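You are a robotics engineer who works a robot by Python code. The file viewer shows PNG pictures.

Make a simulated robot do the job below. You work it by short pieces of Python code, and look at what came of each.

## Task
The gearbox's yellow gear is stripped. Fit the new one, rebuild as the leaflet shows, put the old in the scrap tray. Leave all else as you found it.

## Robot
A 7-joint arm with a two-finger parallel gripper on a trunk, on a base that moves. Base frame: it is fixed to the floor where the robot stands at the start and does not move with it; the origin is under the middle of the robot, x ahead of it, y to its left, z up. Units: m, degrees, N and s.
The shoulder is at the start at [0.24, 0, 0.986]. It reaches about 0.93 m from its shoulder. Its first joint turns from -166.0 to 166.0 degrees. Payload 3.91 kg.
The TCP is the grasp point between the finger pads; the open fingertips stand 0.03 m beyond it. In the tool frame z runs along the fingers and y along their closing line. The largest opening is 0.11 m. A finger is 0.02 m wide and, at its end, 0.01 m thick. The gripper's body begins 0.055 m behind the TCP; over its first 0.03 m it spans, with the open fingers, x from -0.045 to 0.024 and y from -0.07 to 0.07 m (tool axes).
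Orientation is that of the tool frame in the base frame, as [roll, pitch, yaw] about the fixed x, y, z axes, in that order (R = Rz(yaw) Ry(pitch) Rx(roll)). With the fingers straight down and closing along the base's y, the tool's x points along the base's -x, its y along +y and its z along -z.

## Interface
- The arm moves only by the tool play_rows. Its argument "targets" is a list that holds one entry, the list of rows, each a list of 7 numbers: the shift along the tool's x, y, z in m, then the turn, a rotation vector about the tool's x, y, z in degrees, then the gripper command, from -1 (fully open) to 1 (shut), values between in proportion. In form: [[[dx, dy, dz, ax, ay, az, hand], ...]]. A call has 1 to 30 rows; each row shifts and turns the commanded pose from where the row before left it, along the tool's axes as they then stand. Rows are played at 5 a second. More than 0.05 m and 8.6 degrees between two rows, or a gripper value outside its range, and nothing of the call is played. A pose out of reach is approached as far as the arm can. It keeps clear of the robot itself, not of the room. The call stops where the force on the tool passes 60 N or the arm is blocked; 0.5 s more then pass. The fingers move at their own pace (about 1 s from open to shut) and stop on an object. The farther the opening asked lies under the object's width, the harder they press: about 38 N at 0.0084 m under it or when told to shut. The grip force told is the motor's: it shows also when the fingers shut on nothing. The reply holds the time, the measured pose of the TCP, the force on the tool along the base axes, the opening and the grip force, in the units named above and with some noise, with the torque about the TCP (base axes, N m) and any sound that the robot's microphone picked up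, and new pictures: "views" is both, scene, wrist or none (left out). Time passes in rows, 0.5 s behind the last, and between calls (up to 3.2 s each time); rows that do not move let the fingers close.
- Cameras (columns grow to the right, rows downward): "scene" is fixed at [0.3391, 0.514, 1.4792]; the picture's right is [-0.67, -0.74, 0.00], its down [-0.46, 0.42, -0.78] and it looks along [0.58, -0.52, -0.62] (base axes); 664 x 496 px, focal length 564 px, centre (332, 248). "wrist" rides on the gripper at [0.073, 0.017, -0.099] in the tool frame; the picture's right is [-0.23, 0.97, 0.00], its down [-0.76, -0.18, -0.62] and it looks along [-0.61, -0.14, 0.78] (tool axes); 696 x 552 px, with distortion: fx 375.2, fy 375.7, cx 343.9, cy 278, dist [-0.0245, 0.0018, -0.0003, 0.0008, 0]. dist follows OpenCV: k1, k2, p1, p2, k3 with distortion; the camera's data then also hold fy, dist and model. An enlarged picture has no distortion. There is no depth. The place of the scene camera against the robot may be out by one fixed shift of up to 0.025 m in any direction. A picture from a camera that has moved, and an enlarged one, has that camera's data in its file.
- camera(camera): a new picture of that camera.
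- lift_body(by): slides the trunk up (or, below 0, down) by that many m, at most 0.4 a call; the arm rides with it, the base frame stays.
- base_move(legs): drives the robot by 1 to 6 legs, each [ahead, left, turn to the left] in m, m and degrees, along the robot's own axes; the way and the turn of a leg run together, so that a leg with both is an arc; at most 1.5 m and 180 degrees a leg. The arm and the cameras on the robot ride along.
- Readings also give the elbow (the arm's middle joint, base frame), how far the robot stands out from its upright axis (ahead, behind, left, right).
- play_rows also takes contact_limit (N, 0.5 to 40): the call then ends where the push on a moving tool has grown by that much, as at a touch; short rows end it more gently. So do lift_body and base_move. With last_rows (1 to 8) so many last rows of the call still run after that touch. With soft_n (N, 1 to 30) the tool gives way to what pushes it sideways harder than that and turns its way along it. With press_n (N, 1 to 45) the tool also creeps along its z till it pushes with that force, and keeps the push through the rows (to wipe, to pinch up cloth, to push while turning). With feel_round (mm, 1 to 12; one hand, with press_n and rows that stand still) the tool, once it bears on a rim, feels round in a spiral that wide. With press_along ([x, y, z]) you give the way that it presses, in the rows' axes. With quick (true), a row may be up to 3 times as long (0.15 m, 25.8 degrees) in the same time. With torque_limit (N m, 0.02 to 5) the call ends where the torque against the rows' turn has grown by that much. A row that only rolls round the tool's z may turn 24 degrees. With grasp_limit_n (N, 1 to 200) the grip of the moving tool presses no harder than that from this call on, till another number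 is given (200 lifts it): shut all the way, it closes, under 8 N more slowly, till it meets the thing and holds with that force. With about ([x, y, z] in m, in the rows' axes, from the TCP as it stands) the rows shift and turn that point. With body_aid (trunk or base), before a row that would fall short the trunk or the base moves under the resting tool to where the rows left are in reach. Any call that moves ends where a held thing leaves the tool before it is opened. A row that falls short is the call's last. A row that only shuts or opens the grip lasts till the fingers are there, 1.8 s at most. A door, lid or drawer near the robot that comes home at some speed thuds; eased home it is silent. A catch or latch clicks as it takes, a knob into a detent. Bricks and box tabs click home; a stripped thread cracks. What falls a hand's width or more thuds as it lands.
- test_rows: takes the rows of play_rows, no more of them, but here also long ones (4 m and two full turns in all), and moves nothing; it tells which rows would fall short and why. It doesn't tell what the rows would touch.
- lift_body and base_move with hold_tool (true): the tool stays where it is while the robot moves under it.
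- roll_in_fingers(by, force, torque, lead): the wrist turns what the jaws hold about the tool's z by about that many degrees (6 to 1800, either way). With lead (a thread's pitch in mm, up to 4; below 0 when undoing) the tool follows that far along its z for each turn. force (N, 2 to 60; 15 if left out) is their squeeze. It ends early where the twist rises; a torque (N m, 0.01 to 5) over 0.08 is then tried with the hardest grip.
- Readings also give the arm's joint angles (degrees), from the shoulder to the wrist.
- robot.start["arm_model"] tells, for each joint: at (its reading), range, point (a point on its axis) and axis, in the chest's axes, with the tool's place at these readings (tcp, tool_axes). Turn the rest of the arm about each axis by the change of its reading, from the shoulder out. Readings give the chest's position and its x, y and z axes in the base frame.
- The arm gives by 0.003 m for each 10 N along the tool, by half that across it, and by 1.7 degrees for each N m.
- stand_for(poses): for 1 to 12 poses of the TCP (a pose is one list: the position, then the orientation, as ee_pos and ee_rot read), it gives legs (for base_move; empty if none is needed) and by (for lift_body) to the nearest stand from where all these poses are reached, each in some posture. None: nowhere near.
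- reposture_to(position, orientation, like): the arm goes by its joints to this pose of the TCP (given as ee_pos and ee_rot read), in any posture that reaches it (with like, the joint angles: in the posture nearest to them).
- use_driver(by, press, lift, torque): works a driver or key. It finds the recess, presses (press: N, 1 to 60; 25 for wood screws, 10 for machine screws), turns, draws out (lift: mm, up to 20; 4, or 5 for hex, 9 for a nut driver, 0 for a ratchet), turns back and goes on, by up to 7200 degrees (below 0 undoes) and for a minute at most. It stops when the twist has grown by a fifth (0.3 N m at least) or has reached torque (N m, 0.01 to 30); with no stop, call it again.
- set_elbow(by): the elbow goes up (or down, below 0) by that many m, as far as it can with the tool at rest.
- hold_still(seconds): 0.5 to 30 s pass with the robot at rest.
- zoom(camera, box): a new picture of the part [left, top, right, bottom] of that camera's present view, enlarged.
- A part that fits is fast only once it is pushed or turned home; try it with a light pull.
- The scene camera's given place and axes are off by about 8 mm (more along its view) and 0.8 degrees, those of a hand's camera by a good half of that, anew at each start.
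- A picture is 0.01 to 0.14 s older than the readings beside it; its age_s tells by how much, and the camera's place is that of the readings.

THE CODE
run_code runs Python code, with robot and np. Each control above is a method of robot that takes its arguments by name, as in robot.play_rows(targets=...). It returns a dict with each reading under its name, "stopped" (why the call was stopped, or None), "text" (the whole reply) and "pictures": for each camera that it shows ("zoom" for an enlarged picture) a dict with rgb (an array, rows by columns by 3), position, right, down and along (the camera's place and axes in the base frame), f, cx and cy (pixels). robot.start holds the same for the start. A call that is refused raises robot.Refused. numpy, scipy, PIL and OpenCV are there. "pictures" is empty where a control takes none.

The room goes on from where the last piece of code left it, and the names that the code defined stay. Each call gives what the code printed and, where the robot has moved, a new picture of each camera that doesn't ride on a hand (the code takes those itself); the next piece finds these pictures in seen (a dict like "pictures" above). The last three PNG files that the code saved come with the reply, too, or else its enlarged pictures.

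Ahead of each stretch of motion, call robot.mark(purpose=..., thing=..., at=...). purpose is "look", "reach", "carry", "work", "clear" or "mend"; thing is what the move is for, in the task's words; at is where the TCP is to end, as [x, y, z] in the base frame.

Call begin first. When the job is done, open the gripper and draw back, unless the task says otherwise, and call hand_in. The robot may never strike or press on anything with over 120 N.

Request:
begin()

```text
The code runs in /workdir/runs/start0.
time: 0.0
ee_pos: [0.5295, -0.17, 0.9834]
ee_rot: [179.9, 0.0, -180.0]
force: [0.0, 1.2, 0.5]
ft_torque: [-0.02, 0.0, -0.01]
finger_gap: 0.1099
grip_force: 0.1
joint angles: [90.1, 92.6, -56.1, 125.7, 113.6, -115.2, 41.7]
elbow: [0.2696, -0.3573, 1.0231]
trunk travel left (down, up): [-0.501, 0.181]
robot x, y, heading: [0.0, 0.0028, -0.1]
stands out: [0.581, 0.34, 0.34, 0.426]
chest position: [0.1402, -0.0003, 0.9868]
chest axes: [[1.0, 0.0, 0.0], [0.0, 1.0, 0.0], [0.0, 0.0, 1.0]]
at 0 s; pictures: scene
```

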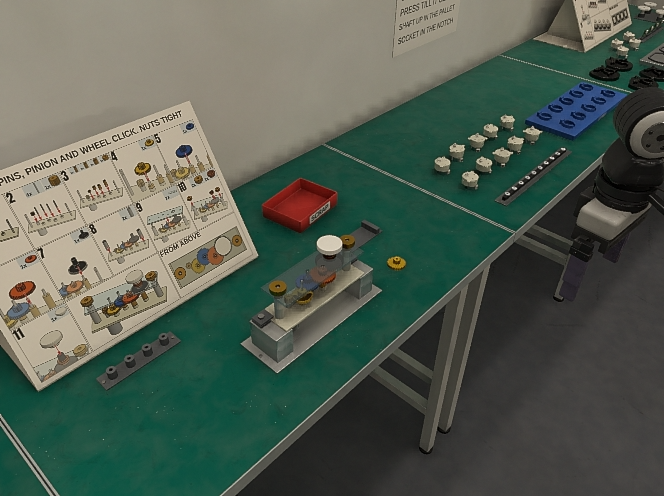

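```python
from PIL import Image
import cv2, json
def save(p,name):
    Image.fromarray(p['rgb']).save(name)
print(robot.start.keys())
print(robot.start['arm_model'])
print(robot.start['text'])
for i,b in enumerate([[0,90,270,400],[230,200,420,380],[0,150,130,280]]):
    r=robot.zoom(camera='scene',box=b)
    p=r['pictures']['zoom']; print(p['rgb'].shape,{k:v for k,v in p.items() if k!='rgb'})
    save(p,f'z{i}.png')
```

```text
dict_keys(['stopped', 'text', 'time', 'ee_pos', 'ee_rot', 'force', 'ft_torque', 'finger_gap', 'grip_force', 'joint angles', 'elbow', 'trunk travel left (down, up)', 'robot x, y, heading', 'stands out', 'chest position', 'chest axes', 'pictures', 'arm_model'])
{'at': [90.14, 92.61, -56.14, 125.7, 113.55, -115.17, 41.71], 'range': [[-164.0, 164.0], [-66.0, 124.0], [-147.0, 147.0], [2.0, 147.0], [-164.0, 164.0], [-115.0, 115.0], [-172.0, 172.0]], 'point': [[0.1, 0.0, 0.1], [0.1, 0.0, 0.0], [0.0997, -0.1079, 0.0049], [0.1284, -0.3588, 0.036], [0.2233, -0.3176, 0.0978], [0.3887, -0.1703, 0.2019], [0.3888, -0.1703, 0.1319]], 'axis': [[0.0, 0.0, -1.0], [-1.0, 0.0025, 0.0], [-0.0025, -0.999, 0.0455], [-0.5571, 0.0392, 0.8295], [0.6759, 0.6018, 0.4255], [0.665, -0.7468, 0.0001], [0.0002, 0.0001, -1.0]], 'slides': [False, False, False, False, False, False, False], 'tcp': [0.3888, -0.1703, -0.0031], 'tool_axes': [[-1.0, 0.0004, -0.0002], [0.0004, 1.0, 0.0001], [0.0002, 0.0001, -1.0]]}
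time: 0.0
ee_pos: [0.5295, -0.17, 0.9834]
ee_rot: [179.9, 0.0, -180.0]
force: [0.0, 1.2, 0.5]
ft_torque: [-0.02, 0.0, -0.01]
finger_gap: 0.1099
grip_force: 0.1
joint angles: [90.1, 92.6, -56.1, 125.7, 113.6, -115.2, 41.7]
elbow: [0.2696, -0.3573, 1.0231]
trunk travel left (down, up): [-0.501, 0.181]
robot x, y, heading: [0.0, 0.0028, -0.1]
stands out: [0.581, 0.34, 0.34, 0.426]
chest position: [0.1402, -0.0003, 0.9868]
chest axes: [[1.0, 0.0, 0.0], [0.0, 1.0, 0.0], [0.0, 0.0, 1.0]]
(496, 664, 3) {'position': array([0.3391, 0.514 , 1.4792]), 'right': array([-0.6678, -0.7443,  0.    ]), 'down': array([-0.4633,  0.4157, -0.7827]), 'along': array([ 0.5826, -0.5227, -0.6224]), 'f': 902.2, 'cx': 531.2, 'cy': 252.8, 'age_s': 0.133}
(496, 664, 3) {'position': array([0.3391, 0.514 , 1.4792]), 'right': array([-0.6678, -0.7443,  0.    ]), 'down': array([-0.4633,  0.4157, -0.7827]), 'along': array([ 0.5826, -0.5227, -0.6224]), 'f': 1553.8, 'cx': 351.3, 'cy': 132.3, 'age_s': 0.133}
(496, 664, 3) {'position': array([0.3391, 0.514 , 1.4792]), 'right': array([-0.6678, -0.7443,  0.    ]), 'down': array([-0.4633,  0.4157, -0.7827]), 'along': array([ 0.5826, -0.5227, -0.6224]), 'f': 2151.4, 'cx': 1266.7, 'cy': 373.9, 'age_s': 0.133}
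at 0 s; pictures: z0.png, z1.png, z2.png
```

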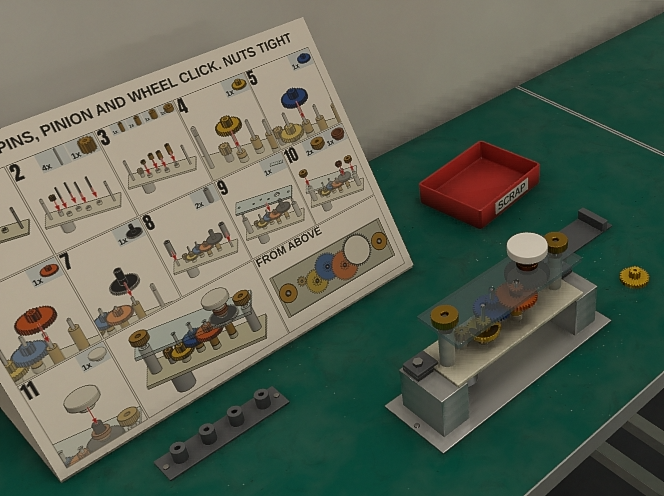

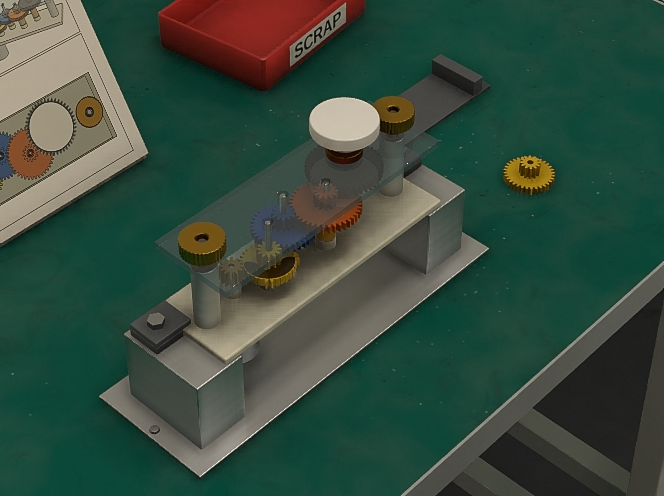

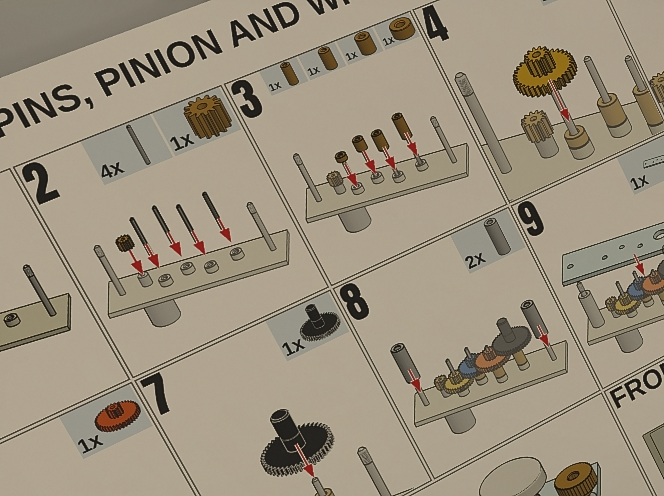

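```python
def Z(b,name,cam='scene',up=1):
    r=robot.zoom(camera=cam,box=b)
    p=r['pictures']['zoom']
    im=Image.fromarray(p['rgb'])
    if up!=1: im=im.resize((int(im.width*up),int(im.height*up)),Image.LANCZOS)
    im.save(name)
    return p
Z([105,105,215,195],'z0.png',up=1.6);Z([130,165,240,245],'z1.png',up=1.6);Z([0,300,120,390],'z2.png',up=1.6)
```

```text
at 0 s; pictures: z0.png, z1.png, z2.png
```

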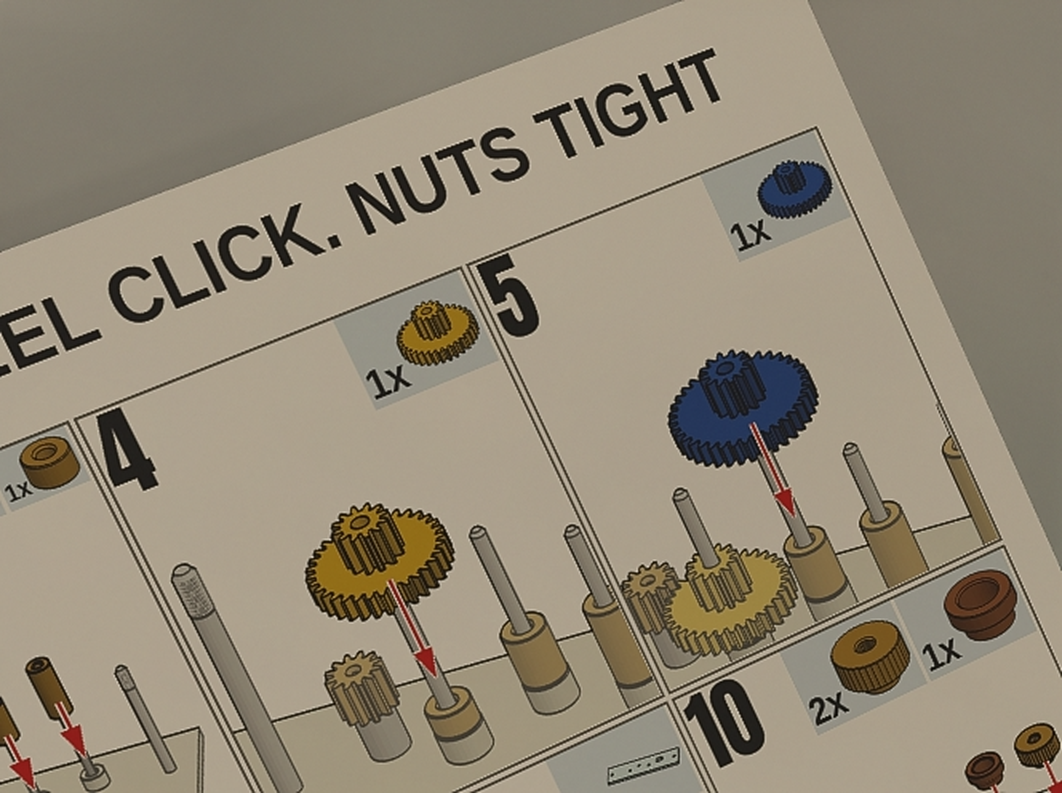

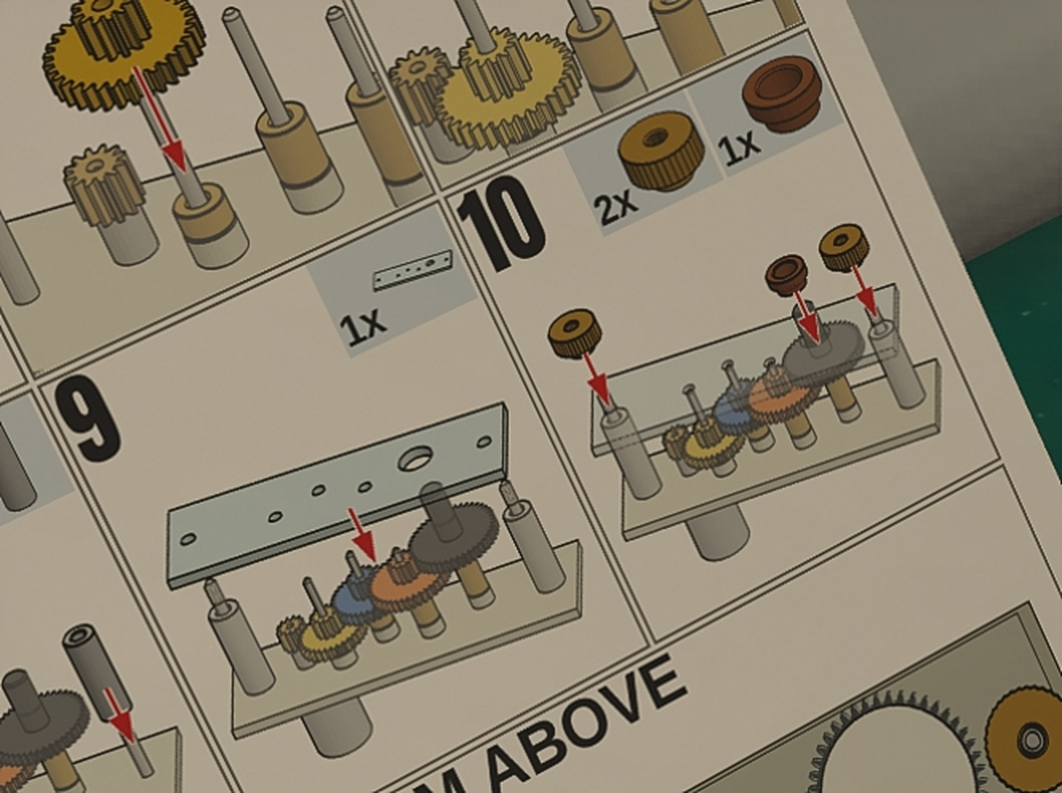

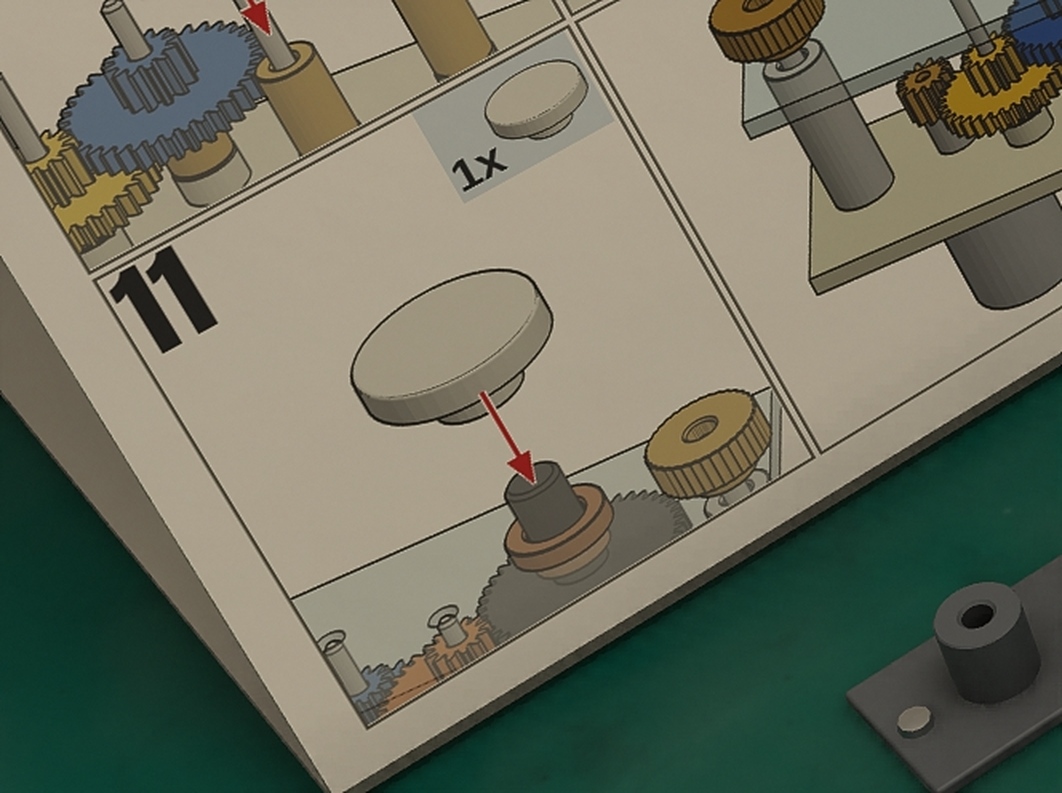

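```python
Z([70,255,180,340],'z0.png',up=1.6);Z([150,215,260,300],'z1.png',up=1.6);Z([0,230,110,325],'z2.png',up=1.6)
```

```text
at 0 s; pictures: z0.png, z1.png, z2.png
```

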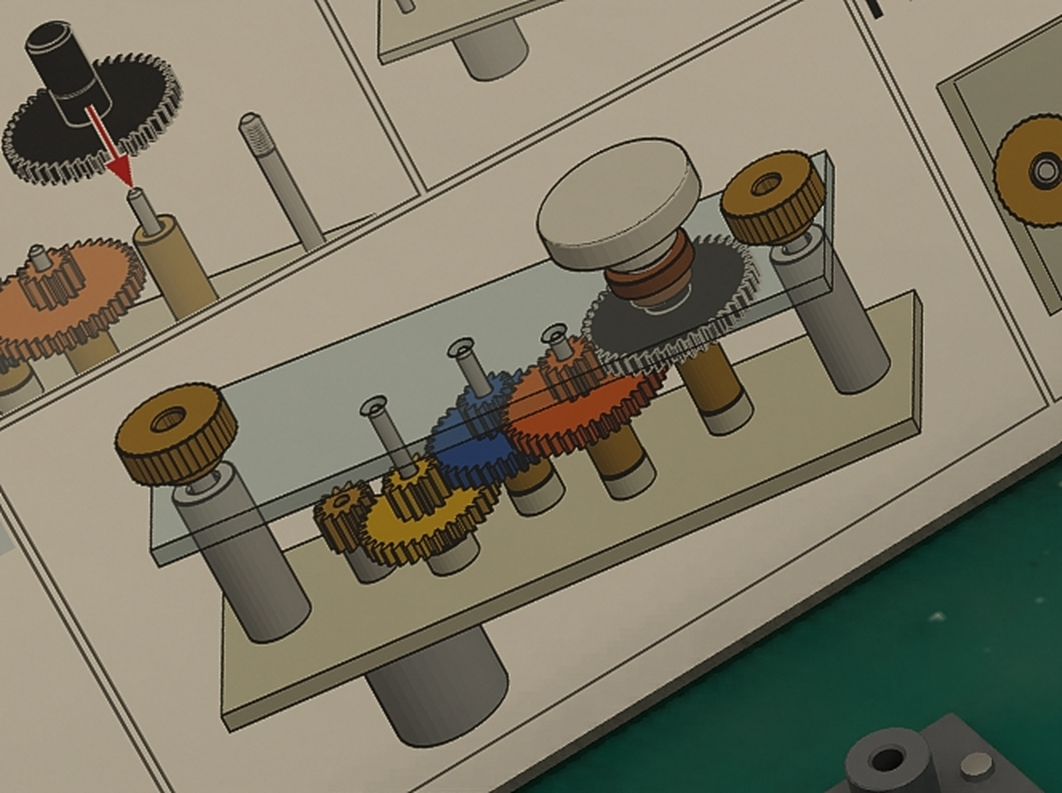

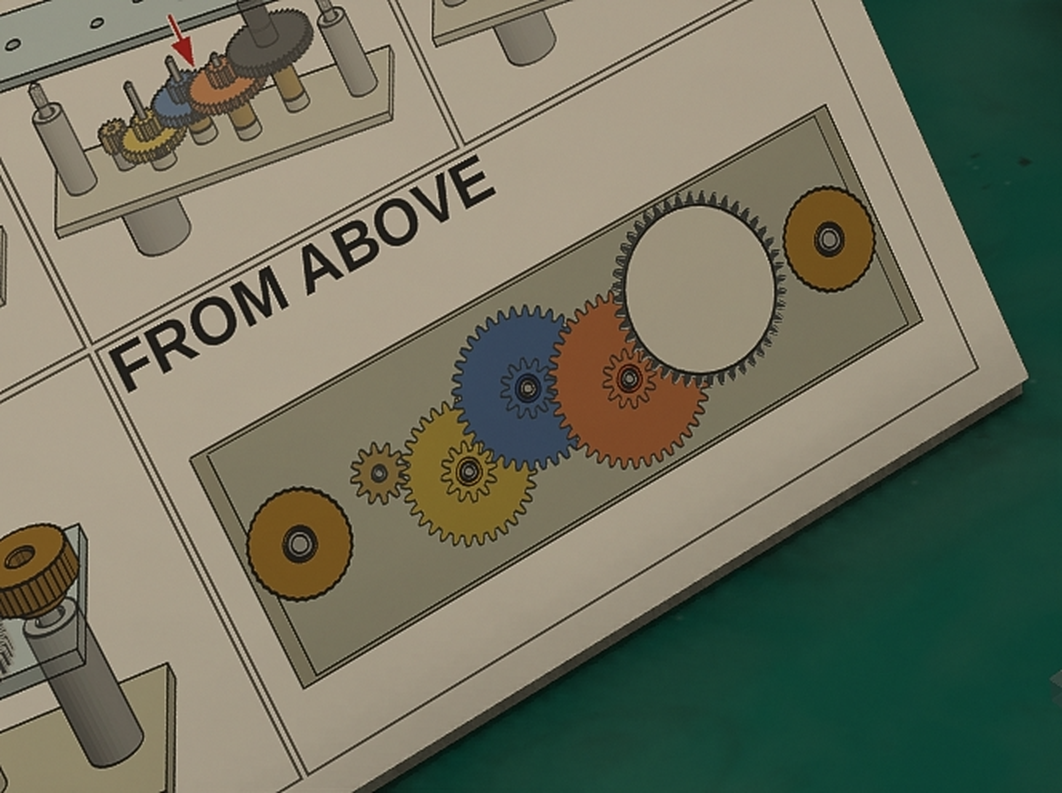

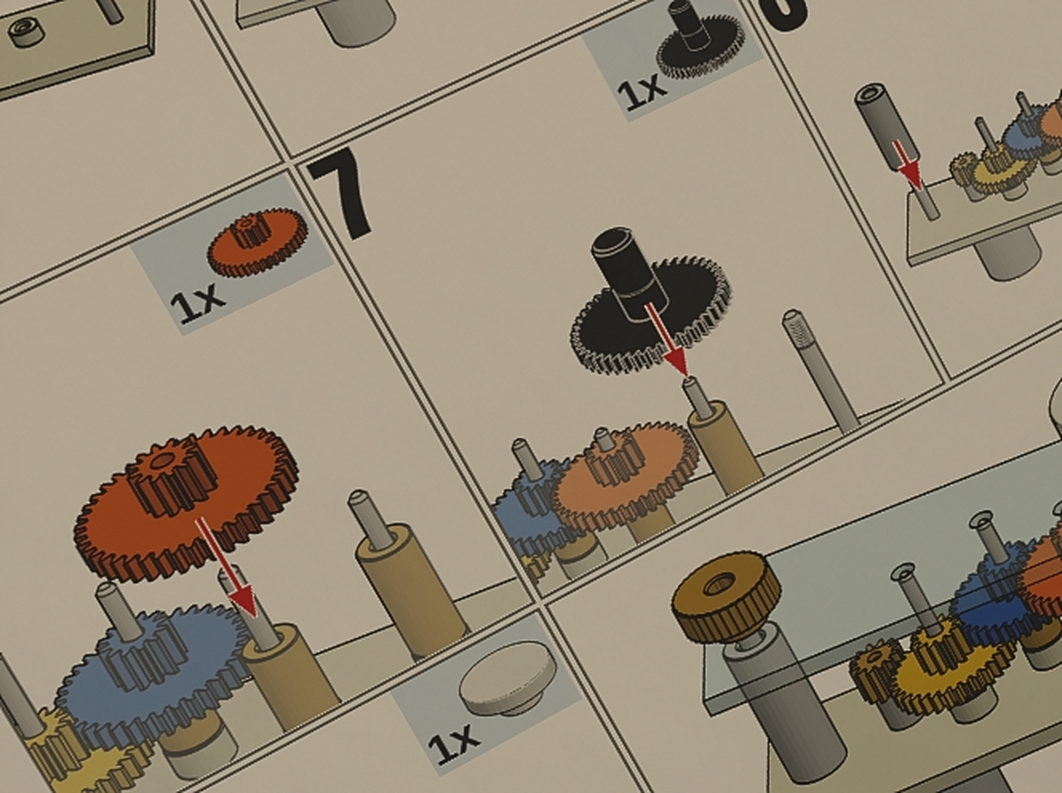

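```python
pa=Z([245,265,345,345],'z0.png',up=1.6);pb=Z([300,210,415,295],'z1.png',up=1.6);pc=Z([85,320,195,400],'z2.png',up=1.6)
```

```text
at 0 s; pictures: z0.png, z1.png, z2.png
```

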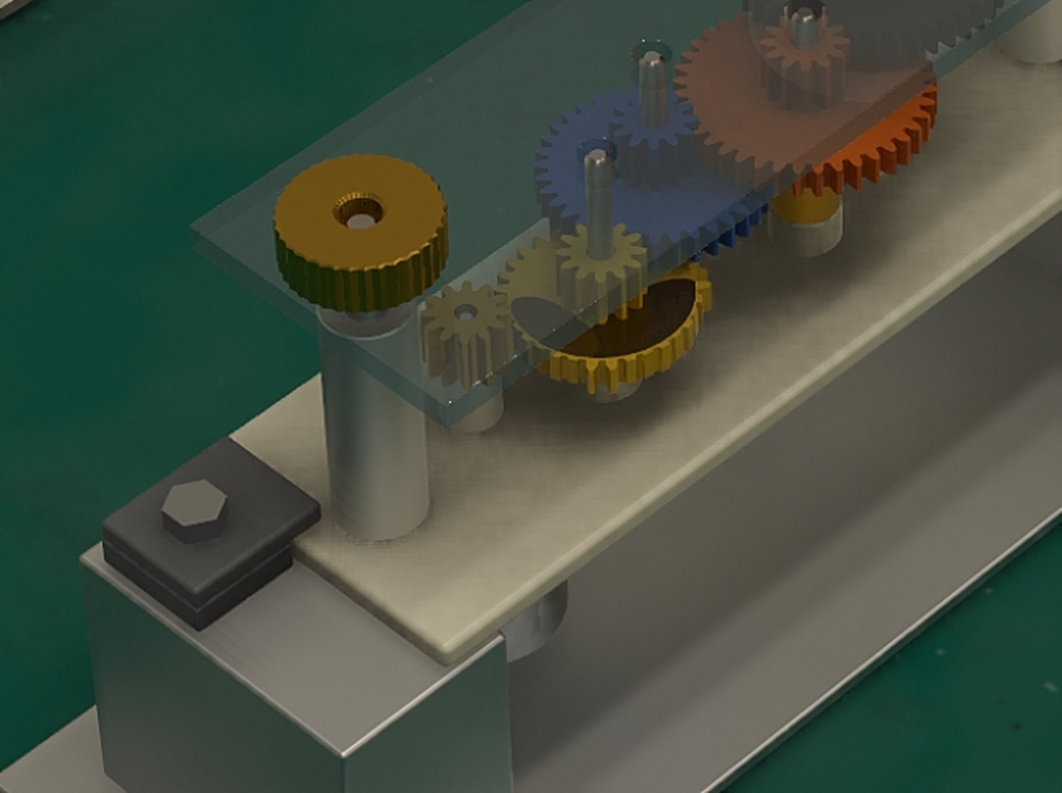

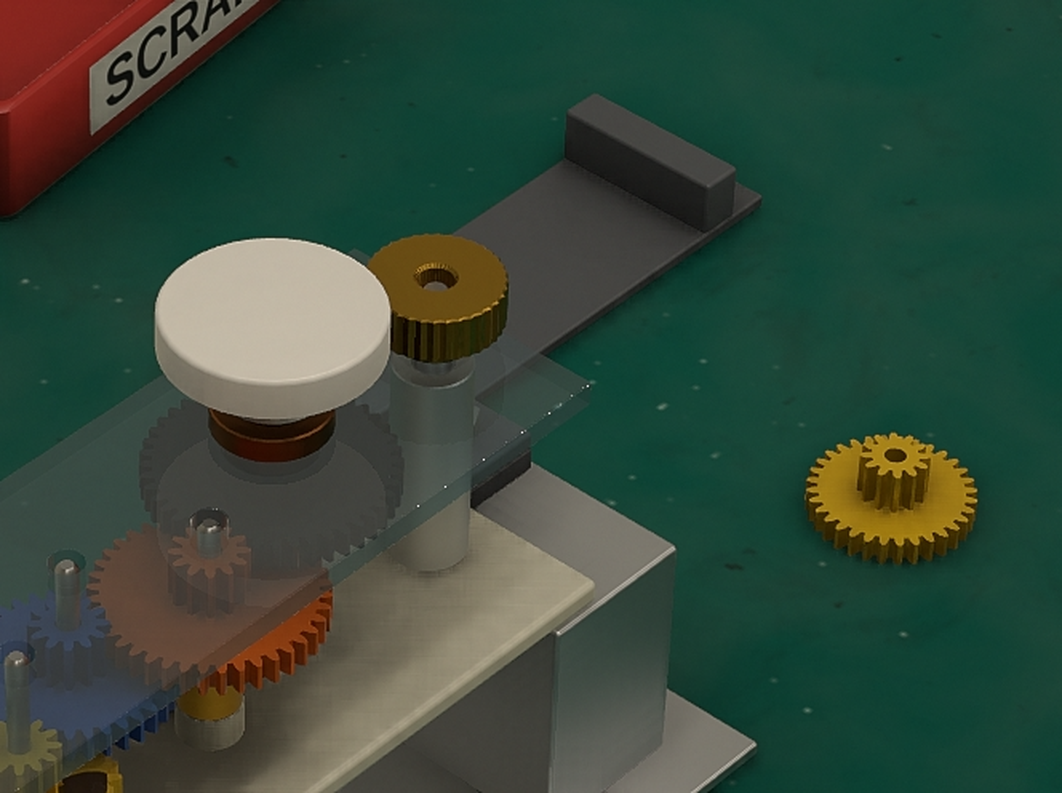

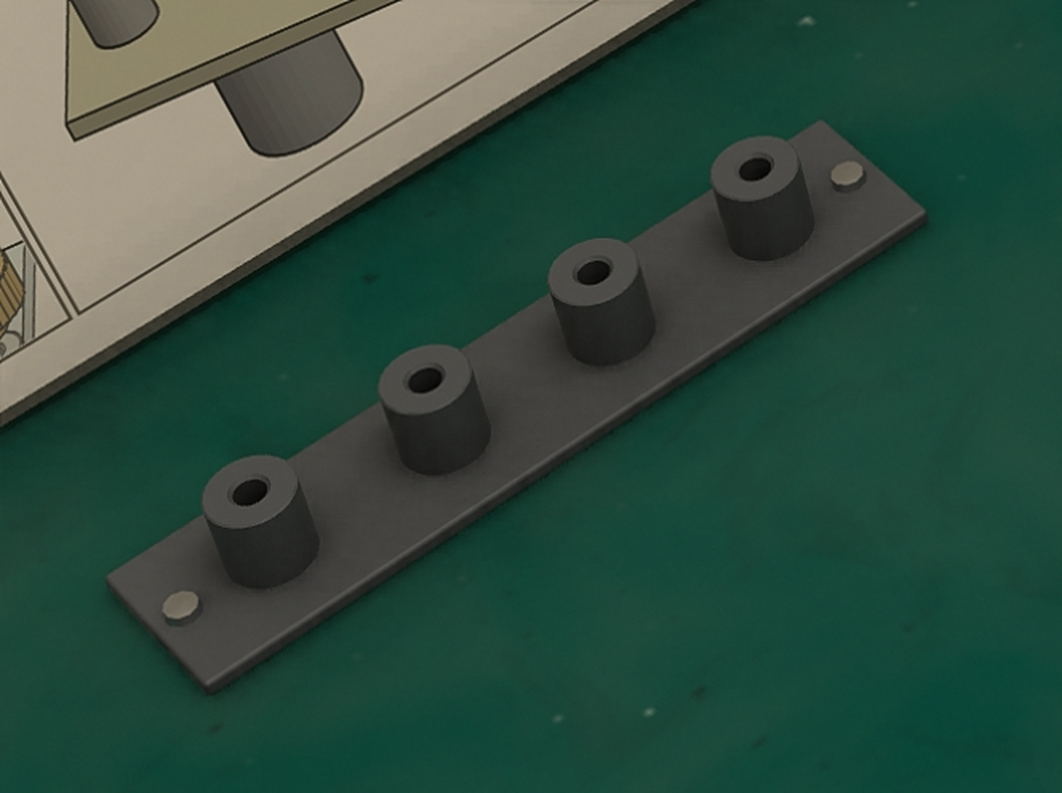

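```python
r=robot.camera(camera='wrist'); w0=r['pictures']['wrist']; print({k:v for k,v in w0.items() if k!='rgb'}); save(w0,'w.png')
print(r['text'])
s0=robot.start['pictures']['scene']; print({k:v for k,v in s0.items() if k!='rgb'})
Z([520,180,660,320],'z1.png',up=1.5); Z([370,0,490,70],'z2.png')
```

```text
{'position': array([ 0.4549, -0.1523,  1.0807]), 'right': array([ 2.279e-01,  9.737e-01, -7.000e-04]), 'down': array([ 0.761 , -0.1777,  0.6239]), 'along': array([ 0.6074, -0.1428, -0.7814]), 'f': 375.2, 'cx': 343.9, 'cy': 278.0, 'fy': 375.7, 'dist': array([-0.0245,  0.0018, -0.0003,  0.0008,  0.    ]), 'model': 'radial', 'age_s': 0.124}
taken
{'position': array([0.3391, 0.514 , 1.4792]), 'right': array([-0.6678, -0.7443,  0.    ]), 'down': array([-0.4633,  0.4157, -0.7827]), 'along': array([ 0.5826, -0.5227, -0.6224]), 'f': 563.9, 'cx': 332.0, 'cy': 248.0, 'age_s': 0.133}
at 0 s; pictures: w.png, z1.png, z2.png
```

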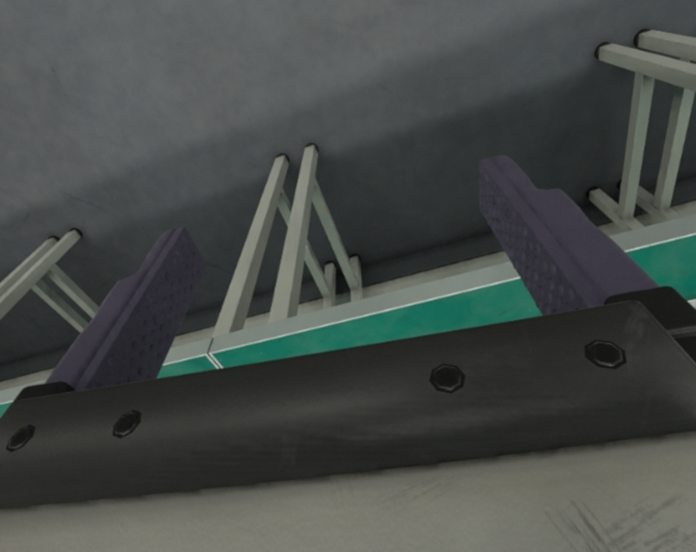

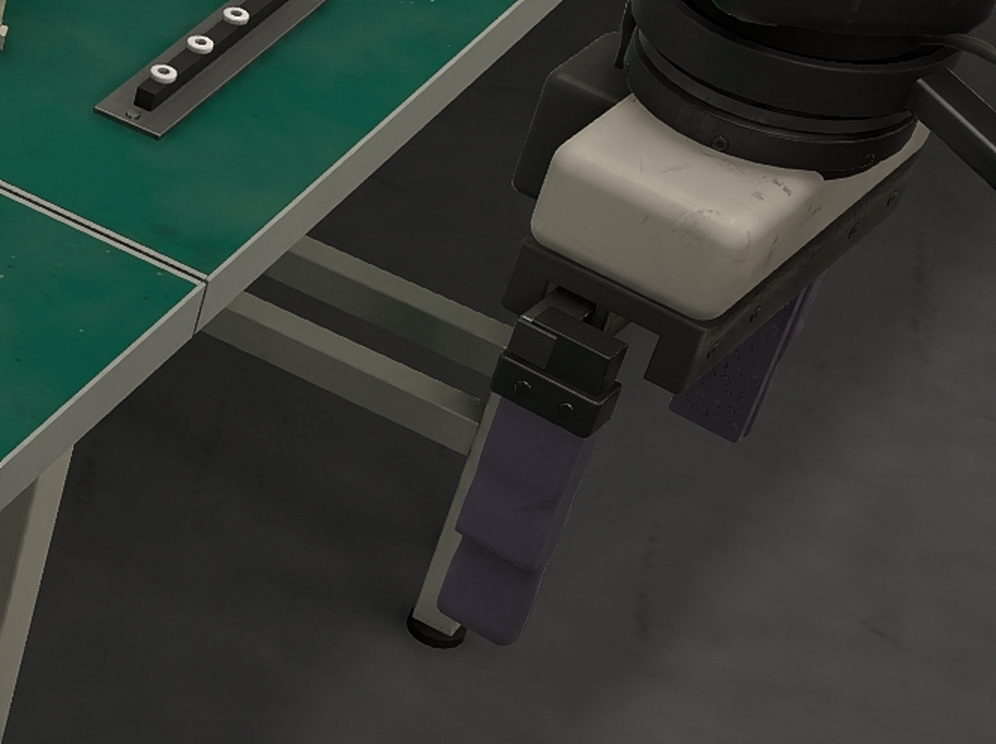

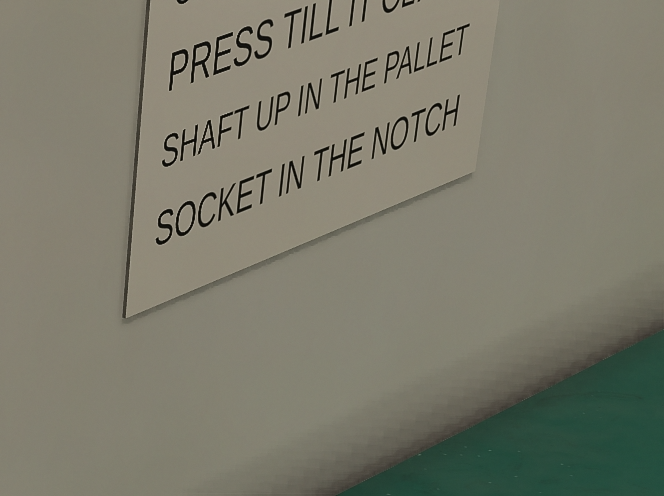

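```python
from scipy.spatial.transform import Rotation as Rot
from scipy.optimize import least_squares
np.set_printoptions(precision=4,suppress=True,linewidth=150)
def ray(p,u,v):
    if 'dist' in p and p['dist'] is not None:
        K=np.array([[p['f'],0,p['cx']],[0,p.get('fy',p['f']),p['cy']],[0,0,1]])
        x,y=cv2.undistortPoints(np.array([[[u,v]]],float),K,np.array(p['dist']))[0,0]
    else:
        x,y=(u-p['cx'])/p['f'],(v-p['cy'])/p.get('fy',p['f'])
    d=p['right']*x+p['down']*y+p['along']
    return np.array(p['position']),d/np.linalg.norm(d)
def onz(p,u,v,z):
    o,d=ray(p,u,v); return o+d*(z-o[2])/d[2]
def proj(p,X):
    X=np.atleast_2d(X)-p['position']
    x=X@p['right']/(X@p['along']); y=X@p['down']/(X@p['along'])
    if 'dist' in p and p['dist'] is not None:
        k1,k2,p1,p2,k3=p['dist']; r2=x*x+y*y; s=1+k1*r2+k2*r2**2+k3*r2**3
        x,y=x*s+2*p1*x*y+p2*(r2+2*x*x), y*s+p1*(r2+2*y*y)+2*p2*x*y
    return np.stack([p['f']*x+p['cx'],p.get('fy',p['f'])*y+p['cy']],-1)
def tri(obs):
    A=np.zeros((3,3));b=np.zeros(3)
    rs=[ray(*o) for o in obs]
    for o,d in rs:
        M=np.eye(3)-np.outer(d,d);A+=M;b+=M@o
    X=np.linalg.solve(A,b)
    return X,[float(np.linalg.norm(np.cross(X-o,d))) for o,d in rs]
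print(tri([(s0,515,233),(w0,209,353)]))
print(tri([(s0,426,451),(w0,311,147)]))
for zt in [0.75,0.8,0.85]:
    print(zt)
    for n,(u,v) in dict(seam=(515,233),edge=(222,494),newgear=(397,264),fixc1=(277,373),fixc2=(382,290),fixc3=(241,344),rack1=(105,390),rack2=(181,341),tray=(299,233),tray2=(338,205),leaf1=(38,391),leaf2=(258,257),rest=(382,231),wallseam=(324,145),seamL=(50,494)).items():
        print('  ',n,onz(s0,u,v,zt))
```

```text
(array([ 0.7927, -0.4167,  0.7555]), [0.0014141947739029384, 0.0014141947739028547])
(array([ 0.85  , -0.3478, -0.0922]), [0.017348139930895685, 0.01734813993089555])
0.75
   seam [ 0.7975 -0.4258  0.75  ]
   edge [0.7255 0.3656 0.75  ]
   newgear [ 0.8962 -0.161   0.75  ]
   fixc1 [0.8385 0.186  0.75  ]
   fixc2 [ 0.8628 -0.0835  0.75  ]
   fixc3 [0.9292 0.1938 0.75  ]
   rack1 [0.9929 0.4086 0.75  ]
   rack2 [1.0038 0.2667 0.75  ]
   tray [ 1.1076 -0.0802  0.75  ]
   tray2 [ 1.1306 -0.2147  0.75  ]
   leaf1 [1.0615 0.488  0.75  ]
   leaf2 [1.1004 0.0335 0.75  ]
   rest [ 0.9935 -0.2182  0.75  ]
   wallseam [ 1.3683 -0.3804  0.75  ]
   seamL [0.8796 0.5374 0.75  ]
0.8
   seam [ 0.7661 -0.3613  0.8   ]
   edge [0.699  0.3758 0.8   ]
   newgear [ 0.858  -0.1147  0.8   ]
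   fixc1 [0.8042 0.2085 0.8   ]
   fixc2 [ 0.8269 -0.0425  0.8   ]
   fixc3 [0.8887 0.2158 0.8   ]
   rack1 [0.9481 0.4159 0.8   ]
   rack2 [0.9582 0.2837 0.8   ]
   tray [ 1.0549 -0.0394  0.8   ]
   tray2 [ 1.0764 -0.1647  0.8   ]
   leaf1 [1.012  0.4898 0.8   ]
   leaf2 [1.0482 0.0664 0.8   ]
   rest [ 0.9486 -0.1679  0.8   ]
   wallseam [ 1.2978 -0.3191  0.8   ]
   seamL [0.8426 0.5357 0.8   ]
0.85
   seam [ 0.7347 -0.2969  0.85  ]
   edge [0.6725 0.3859 0.85  ]
   newgear [ 0.8198 -0.0684  0.85  ]
   fixc1 [0.77  0.231 0.85 ]
   fixc2 [ 0.791  -0.0015  0.85  ]
   fixc3 [0.8483 0.2377 0.85  ]
   rack1 [0.9032 0.4231 0.85  ]
   rack2 [0.9126 0.3006 0.85  ]
   tray [1.0022 0.0013 0.85  ]
   tray2 [ 1.0221 -0.1148  0.85  ]
   leaf1 [0.9625 0.4916 0.85  ]
   leaf2 [0.996  0.0994 0.85  ]
   rest [ 0.9037 -0.1177  0.85  ]
   wallseam [ 1.2272 -0.2578  0.85  ]
   seamL [0.8055 0.5341 0.85  ]
at 0 s; pictures: none, as the robot has not moved
```

```python
poses=[[0.89,0.14,0.9,180,0,-85],[0.9,-0.02,1.0,180,0,-85],[1.12,-0.14,0.81,180,0,-85],[0.9,-0.25,0.785,180,0,-85],[0.85,0.3,0.785,180,0,-85],[1.0,-0.12,0.8,180,0,-85]]
print(robot.stand_for(poses=poses)['text'])
P=[];A=[]
for i in range(8):
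    r=robot.camera(camera='wrist');p=r['pictures']['wrist'];P.append(p['position']);A.append(p['along'])
print(np.array(P),np.array(A)); print(r.keys())
am=robot.start['arm_model']
def fk(q,chest):
    T=np.eye(4);pts=[]
    for i in range(7):
        a=np.array(am['axis'][i]);a/=np.linalg.norm(a);p=np.array(am['point'][i])
        pts.append((T@np.r_[p,1])[:3]+chest)
        R=Rot.from_rotvec(a*np.radians(q[i]-am['at'][i])).as_matrix()
        M=np.eye(4);M[:3,:3]=R;M[:3,3]=p-R@p;T=T@M
    return (T@np.r_[am['tcp'],1])[:3]+chest, T[:3,:3]@np.array(am['tool_axes']).T, pts
def Ryaw(y): return Rot.from_euler('xyz',[180,0,y],degrees=True).as_matrix()
def ik(pos,R,chest,q0):
    lo,hi=np.array(am['range']).T
    def f(q):
        p,Rq,_=fk(q,chest); return np.r_[(p-pos)*1000,Rot.from_matrix(Rq.T@R).as_rotvec()*300,(q-q0)*0.01]
    s=least_squares(f,np.clip(q0,lo+.1,hi-.1),bounds=(lo,hi)); return s.x,np.linalg.norm(s.fun[:6])
for dx,dz in [(0.25,0),(0.25,0.14)]:
    ch=np.array([0.1402+dx,0,0.9868+dz]);print(dx,dz)
    for ps in poses:
        q,e=ik(np.array(ps[:3]),Ryaw(ps[5]),ch,np.array(am['at']));print(q.round(0),round(e,1),fk(q,ch)[2][3])
```

```text
legs: [[0.3, -0.075, 0.0]]
by: 0.0
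[[ 0.4549 -0.1523  1.0807]
 [ 0.4549 -0.1523  1.0807]
 [ 0.4549 -0.1523  1.0807]
 [ 0.4549 -0.1523  1.0807]
 [ 0.4549 -0.1523  1.0807]
 [ 0.4549 -0.1523  1.0807]
 [ 0.4549 -0.1523  1.0807]
 [ 0.4549 -0.1523  1.0807]] [[ 0.6074 -0.1428 -0.7814]
 [ 0.6074 -0.1428 -0.7814]
 [ 0.6074 -0.1428 -0.7814]
 [ 0.6074 -0.1428 -0.7814]
 [ 0.6074 -0.1428 -0.7814]
 [ 0.6074 -0.1428 -0.7814]
 [ 0.6074 -0.1428 -0.7814]
 [ 0.6074 -0.1428 -0.7814]]
dict_keys(['stopped', 'text', 'taken', 'pictures'])
0.25 0
[  38.   90.  -72.  116.   99. -106.  -15.] 0.0 [ 0.7959 -0.193   0.9996]
[  57.   96.  -60.  111.  108. -115.  -35.] 0.0 [ 0.71   -0.2817  1.043 ]
[ 45.  89. -83.  65.  86. -96. -75.] 0.0 [ 0.7707 -0.2283  0.9822]
[ 85.  84. -85. 108.  85. -97. -73.] 0.0 [ 0.5558 -0.3538  0.9495]
[ 15.  84. -85. 110.  86. -97.  -0.] 0.0 [ 0.845  -0.0594  0.9492]
[ 62.  85. -83.  98.  86. -97. -59.] 0.0 [ 0.6897 -0.3006  0.9608]
0.25 0.14
[ 40.  81. -88. 119.  83. -96. -17.] 0.0 [ 0.7838 -0.2043  1.0726]
[  61.   85.  -75.  121.   94. -106.  -36.] 0.0 [ 0.6924 -0.2992  1.1059]
[ 44.  79. -91.  62.  80. -84. -77.] 0.0 [ 0.7695 -0.219   1.0569]
[  85.   79. -102.  104.   77.  -81.  -74.] 0.0 [ 0.5572 -0.3475  1.0522]
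[ 16.  73. -98. 106.  71. -88.  -3.] 0.0 [ 0.8288 -0.0603  1.0147]
[ 62.  78. -97.  95.  77. -84. -61.] 0.0 [ 0.6856 -0.2939  1.0474]
at 0 s; pictures: scene
```

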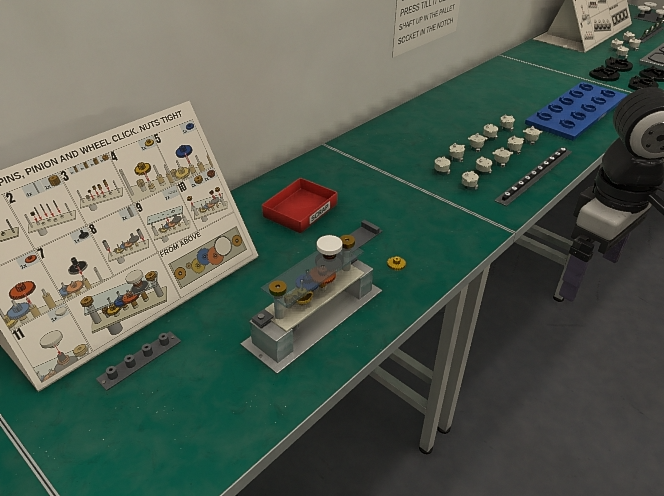

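```python
BOX=dict(L=[245,265,355,347],R=[285,220,395,302],M=[262,245,372,327],N=[330,205,440,287])
ref={k:robot.zoom(camera='scene',box=b)['pictures']['zoom'] for k,b in BOX.items()}
def show(r):
    print({k:r.get(k) for k in ['stopped','ee_pos','ee_rot','force','ft_torque','finger_gap','grip_force']})
    std=('time:','ee_pos:','ee_rot:','force:','ft_torque:','finger_gap:','grip_force:','joint angles:','elbow:','trunk travel','robot x, y','stands out','chest ')
    for l in r['text'].split('\n'):
        if not l.startswith(std): print('   >>',l)
robot.mark(purpose='reach',thing='gearbox wheel',at=[0.77,-0.17,1.11])
r=robot.lift_body(by=0.13);show(r)
r=robot.base_move(legs=[[0.24,0,0]]);print(r['text'])
last=r
w1=robot.camera(camera='wrist')['pictures']['wrist'];save(w1,'w.png');print({k:v for k,v in w1.items() if k!='rgb'})
print(r['pictures']['scene']['position'])
```

```text
{'stopped': None, 'ee_pos': [0.5276, -0.1706, 1.1126], 'ee_rot': [179.9, 0.0, -180.0], 'force': [0.6, 0.6, 0.0], 'ft_torque': [0.03, -0.02, -0.02], 'finger_gap': 0.1099, 'grip_force': 0.1}
time: 4.2
ee_pos: [0.7708, -0.1687, 1.1126]
ee_rot: [179.9, 0.0, -179.9]
force: [0.2, 0.5, 0.7]
ft_torque: [0.0, -0.02, 0.06]
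finger_gap: 0.1099
grip_force: 0.1
joint angles: [90.1, 92.8, -55.9, 125.5, 113.8, -115.3, 41.7]
elbow: [0.5141, -0.359, 1.1506]
trunk travel left (down, up): [-0.629, 0.053]
robot x, y, heading: [0.2401, 0.0021, 0.1]
stands out: [0.581, 0.34, 0.34, 0.426]
chest position: [0.3817, 0.0013, 1.115]
chest axes: [[1.0, 0.0018, -0.0003], [-0.0018, 1.0, 0.0], [0.0003, 0.0, 1.0]]
{'position': array([ 0.6965, -0.153 ,  1.2113]), 'right': array([ 0.2254,  0.9743, -0.0015]), 'down': array([ 0.7629, -0.1756,  0.6222]), 'along': array([ 0.6059, -0.1412, -0.7829]), 'f': 375.2, 'cx': 343.9, 'cy': 278.0, 'fy': 375.7, 'dist': array([-0.0245,  0.0018, -0.0003,  0.0008,  0.    ]), 'model': 'radial', 'age_s': 0.116}
[0.3391 0.514  1.4792]
at 4 s; pictures: scene, w.png
```

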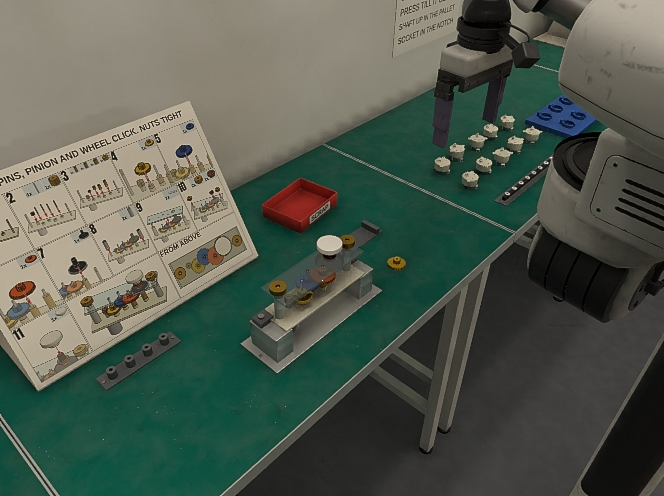

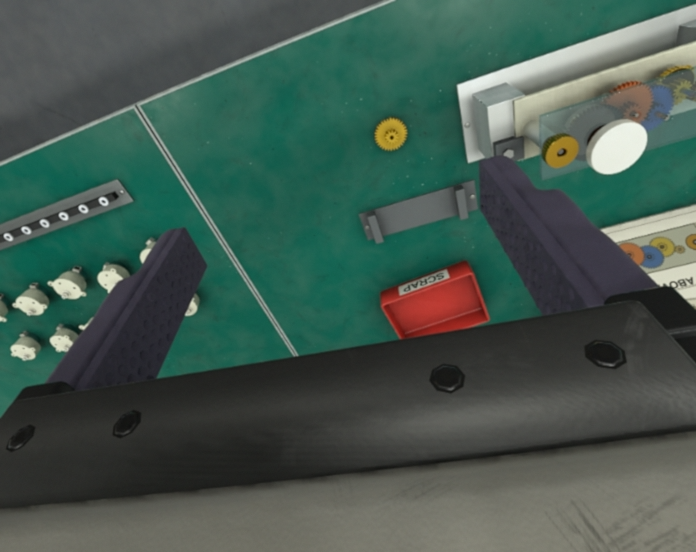

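```python
def Rof(r): return Rot.from_euler('xyz',r['ee_rot'],degrees=True).as_matrix()
for i in range(4):
    r=robot.hold_still(seconds=0.5); p=robot.camera(camera='wrist')['pictures']['wrist']
    print(r['time'],r['ee_pos'],r['ee_rot'],r['force'],r['chest position'],r['joint angles'],p['position'],p['along'],p['right'])
last=r
V={}
V['1a']=Z([340,90,500,250],'z0.png','wrist',1.5);V['1b']=Z([520,55,696,195],'z1.png','wrist',1.5)
print({k:v for k,v in V['1b'].items() if k!='rgb'},V['1b']['rgb'].shape)
```

```text
4.7 [0.771, -0.1687, 1.1128] [179.9, 0.0, -179.9] [-0.3, -0.4, 0.1] [0.3819, 0.0013, 1.1151] [90.1, 92.8, -55.9, 125.5, 113.8, -115.3, 41.7] [ 0.6966 -0.153   1.2116] [ 0.6061 -0.1412 -0.7827] [ 0.2254  0.9742 -0.0013]
5.2 [0.771, -0.1687, 1.1128] [179.9, 0.0, -179.9] [0.1, 0.0, -0.8] [0.3819, 0.0013, 1.1151] [90.1, 92.8, -55.9, 125.5, 113.8, -115.3, 41.7] [ 0.6967 -0.153   1.2115] [ 0.6061 -0.1412 -0.7827] [ 0.2254  0.9743 -0.0014]
5.7 [0.771, -0.1687, 1.1128] [179.9, 0.0, -179.9] [-1.1, 0.2, 0.6] [0.3819, 0.0013, 1.1151] [90.1, 92.8, -55.9, 125.5, 113.8, -115.3, 41.7] [ 0.6967 -0.153   1.2115] [ 0.606  -0.1412 -0.7828] [ 0.2254  0.9743 -0.0014]
6.2 [0.771, -0.1687, 1.1128] [179.9, 0.0, -179.9] [0.3, 0.3, -0.3] [0.3819, 0.0013, 1.1151] [90.1, 92.8, -55.9, 125.5, 113.8, -115.3, 41.7] [ 0.6967 -0.153   1.2116] [ 0.606  -0.1412 -0.7828] [ 0.2254  0.9743 -0.0014]
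{'position': array([ 0.6967, -0.153 ,  1.2116]), 'right': array([ 0.2254,  0.9743, -0.0014]), 'down': array([ 0.7628, -0.1756,  0.6223]), 'along': array([ 0.606 , -0.1412, -0.7828]), 'f': 1416.2, 'cx': -668.2, 'cy': 863.3, 'age_s': 0.118} (549, 696, 3)
at 6 s; pictures: scene, z0.png, z1.png
```

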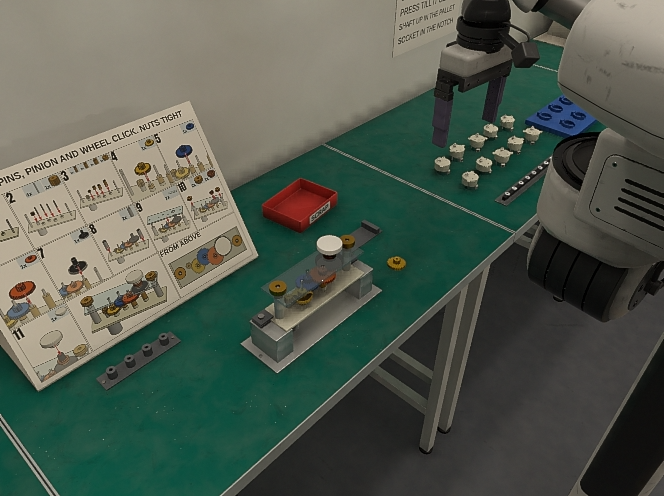

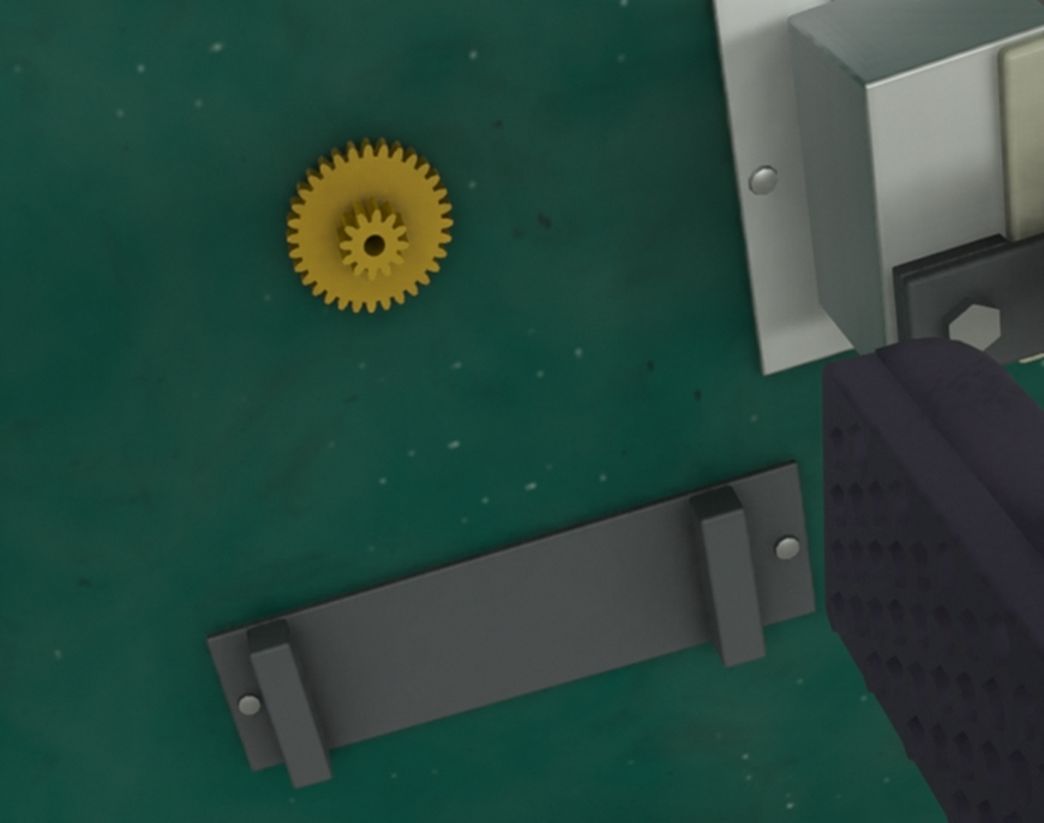

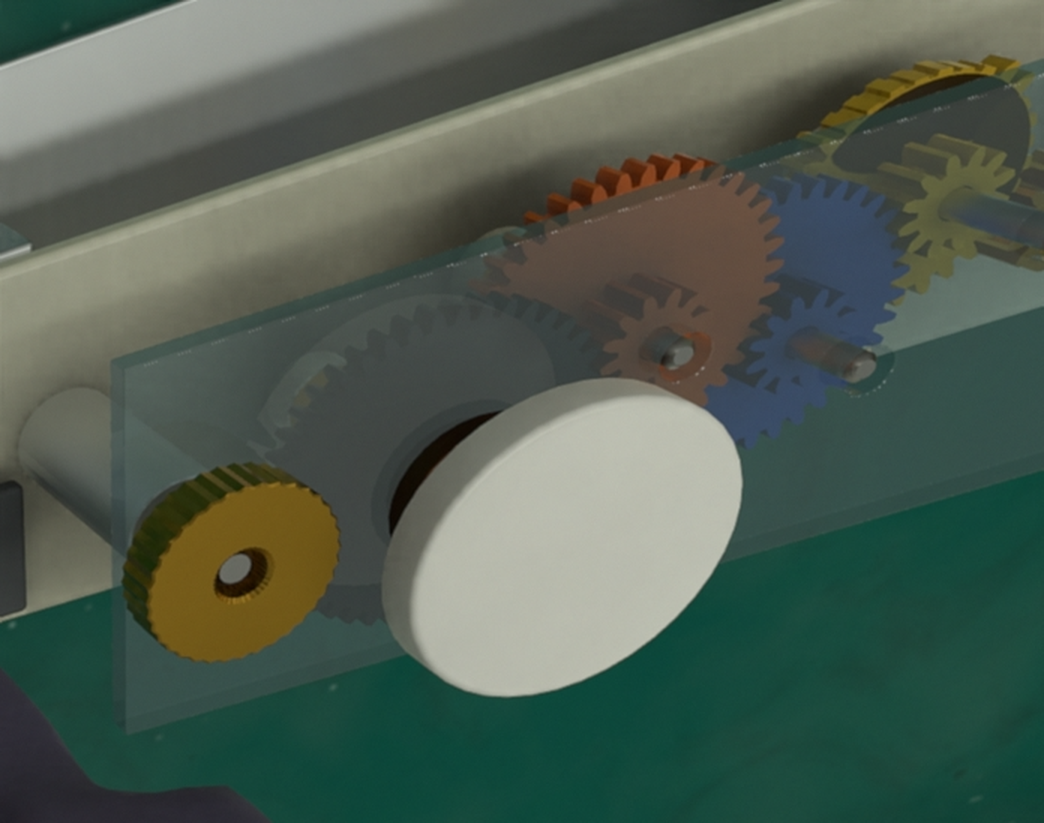

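```python
def U(p,u,v,up): return (p,(u+0.5)/up-0.5,(v+0.5)/up-0.5)
print('nutR',tri([U(pb,436,276,1.6),U(V['1b'],243,575,1.5)]))
print('wheel',tri([U(pb,272,310,1.6),U(V['1b'],576,550,1.5)]))
print('newgear top',tri([U(pb,895,455,1.6),U(V['1a'],374,244,1.5)]))
print('pin orange',tri([U(pb,209,519,1.6),U(V['1b'],681,354,1.5)]))
print('pin blue',tri([U(pb,66,565,1.6),U(V['1b'],862,367,1.5)]))
print('rest corner',tri([U(pb,761,195,1.6),U(V['1a'],208,639,1.5)]))
q=np.array(last['joint angles']); 
def fkr(r):
    p,R,_=fk(np.array(r['joint angles']),np.zeros(3)); C=np.array(r['chest axes']).T
    return C@p+np.array(r['chest position']),C@R
print(fkr(last)[0],last['ee_pos'],Rot.from_matrix(fkr(last)[1]).as_euler('xyz',degrees=True))
def Rc(p): return np.stack([p['right'],p['down'],p['along']],1)
for r_,p_ in [(robot.start,w0),(last,V['1a'])]:
    R=Rof(r_);print(R.T@(p_['position']-r_['ee_pos']),(R.T@Rc(p_)).T)
    pp,R=fkr(r_);print(R.T@(p_['position']-pp),(R.T@Rc(p_)).T)
```

```text
nutR (array([0.8569, 0.0031, 0.9082]), [0.013082700508873713, 0.013082700508873888])
wheel (array([0.8576, 0.0421, 0.9201]), [0.012843301632909648, 0.012843301632909565])
newgear top (array([ 0.8518, -0.1272,  0.8   ]), [0.015241540607998694, 0.015241540607998469])
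pin orange (array([0.8443, 0.067 , 0.8952]), [0.013809308878838, 0.01380930887883846])
pin blue (array([0.852 , 0.0931, 0.8948]), [0.013537876488203513, 0.013537876488203964])
rest corner (array([ 0.9451, -0.1834,  0.7844]), [0.014538964410772098, 0.014538964410771998])
[ 0.7708 -0.1684  1.1142] [0.771, -0.1687, 1.1128] [ 179.9906    0.0114 -179.9175]
[ 0.0746  0.0179 -0.0973] [[-0.2279  0.9737  0.0024]
 [-0.761  -0.1766 -0.6242]
 [-0.6074 -0.1442  0.7811]]
[ 0.074   0.0182 -0.0968] [[-0.2288  0.9735  0.0012]
 [-0.7608 -0.178  -0.624 ]
 [-0.6073 -0.1437  0.7813]]
[ 0.0743  0.016  -0.0988] [[-0.2271  0.9739  0.0031]
 [-0.7625 -0.1758 -0.6226]
 [-0.6058 -0.1436  0.7826]]
[ 0.0741  0.0156 -0.0974] [[-0.2268  0.974   0.0016]
 [-0.7627 -0.1766 -0.6222]
 [-0.6056 -0.1422  0.7829]]
at 6 s; pictures: none, as the robot has not moved
```

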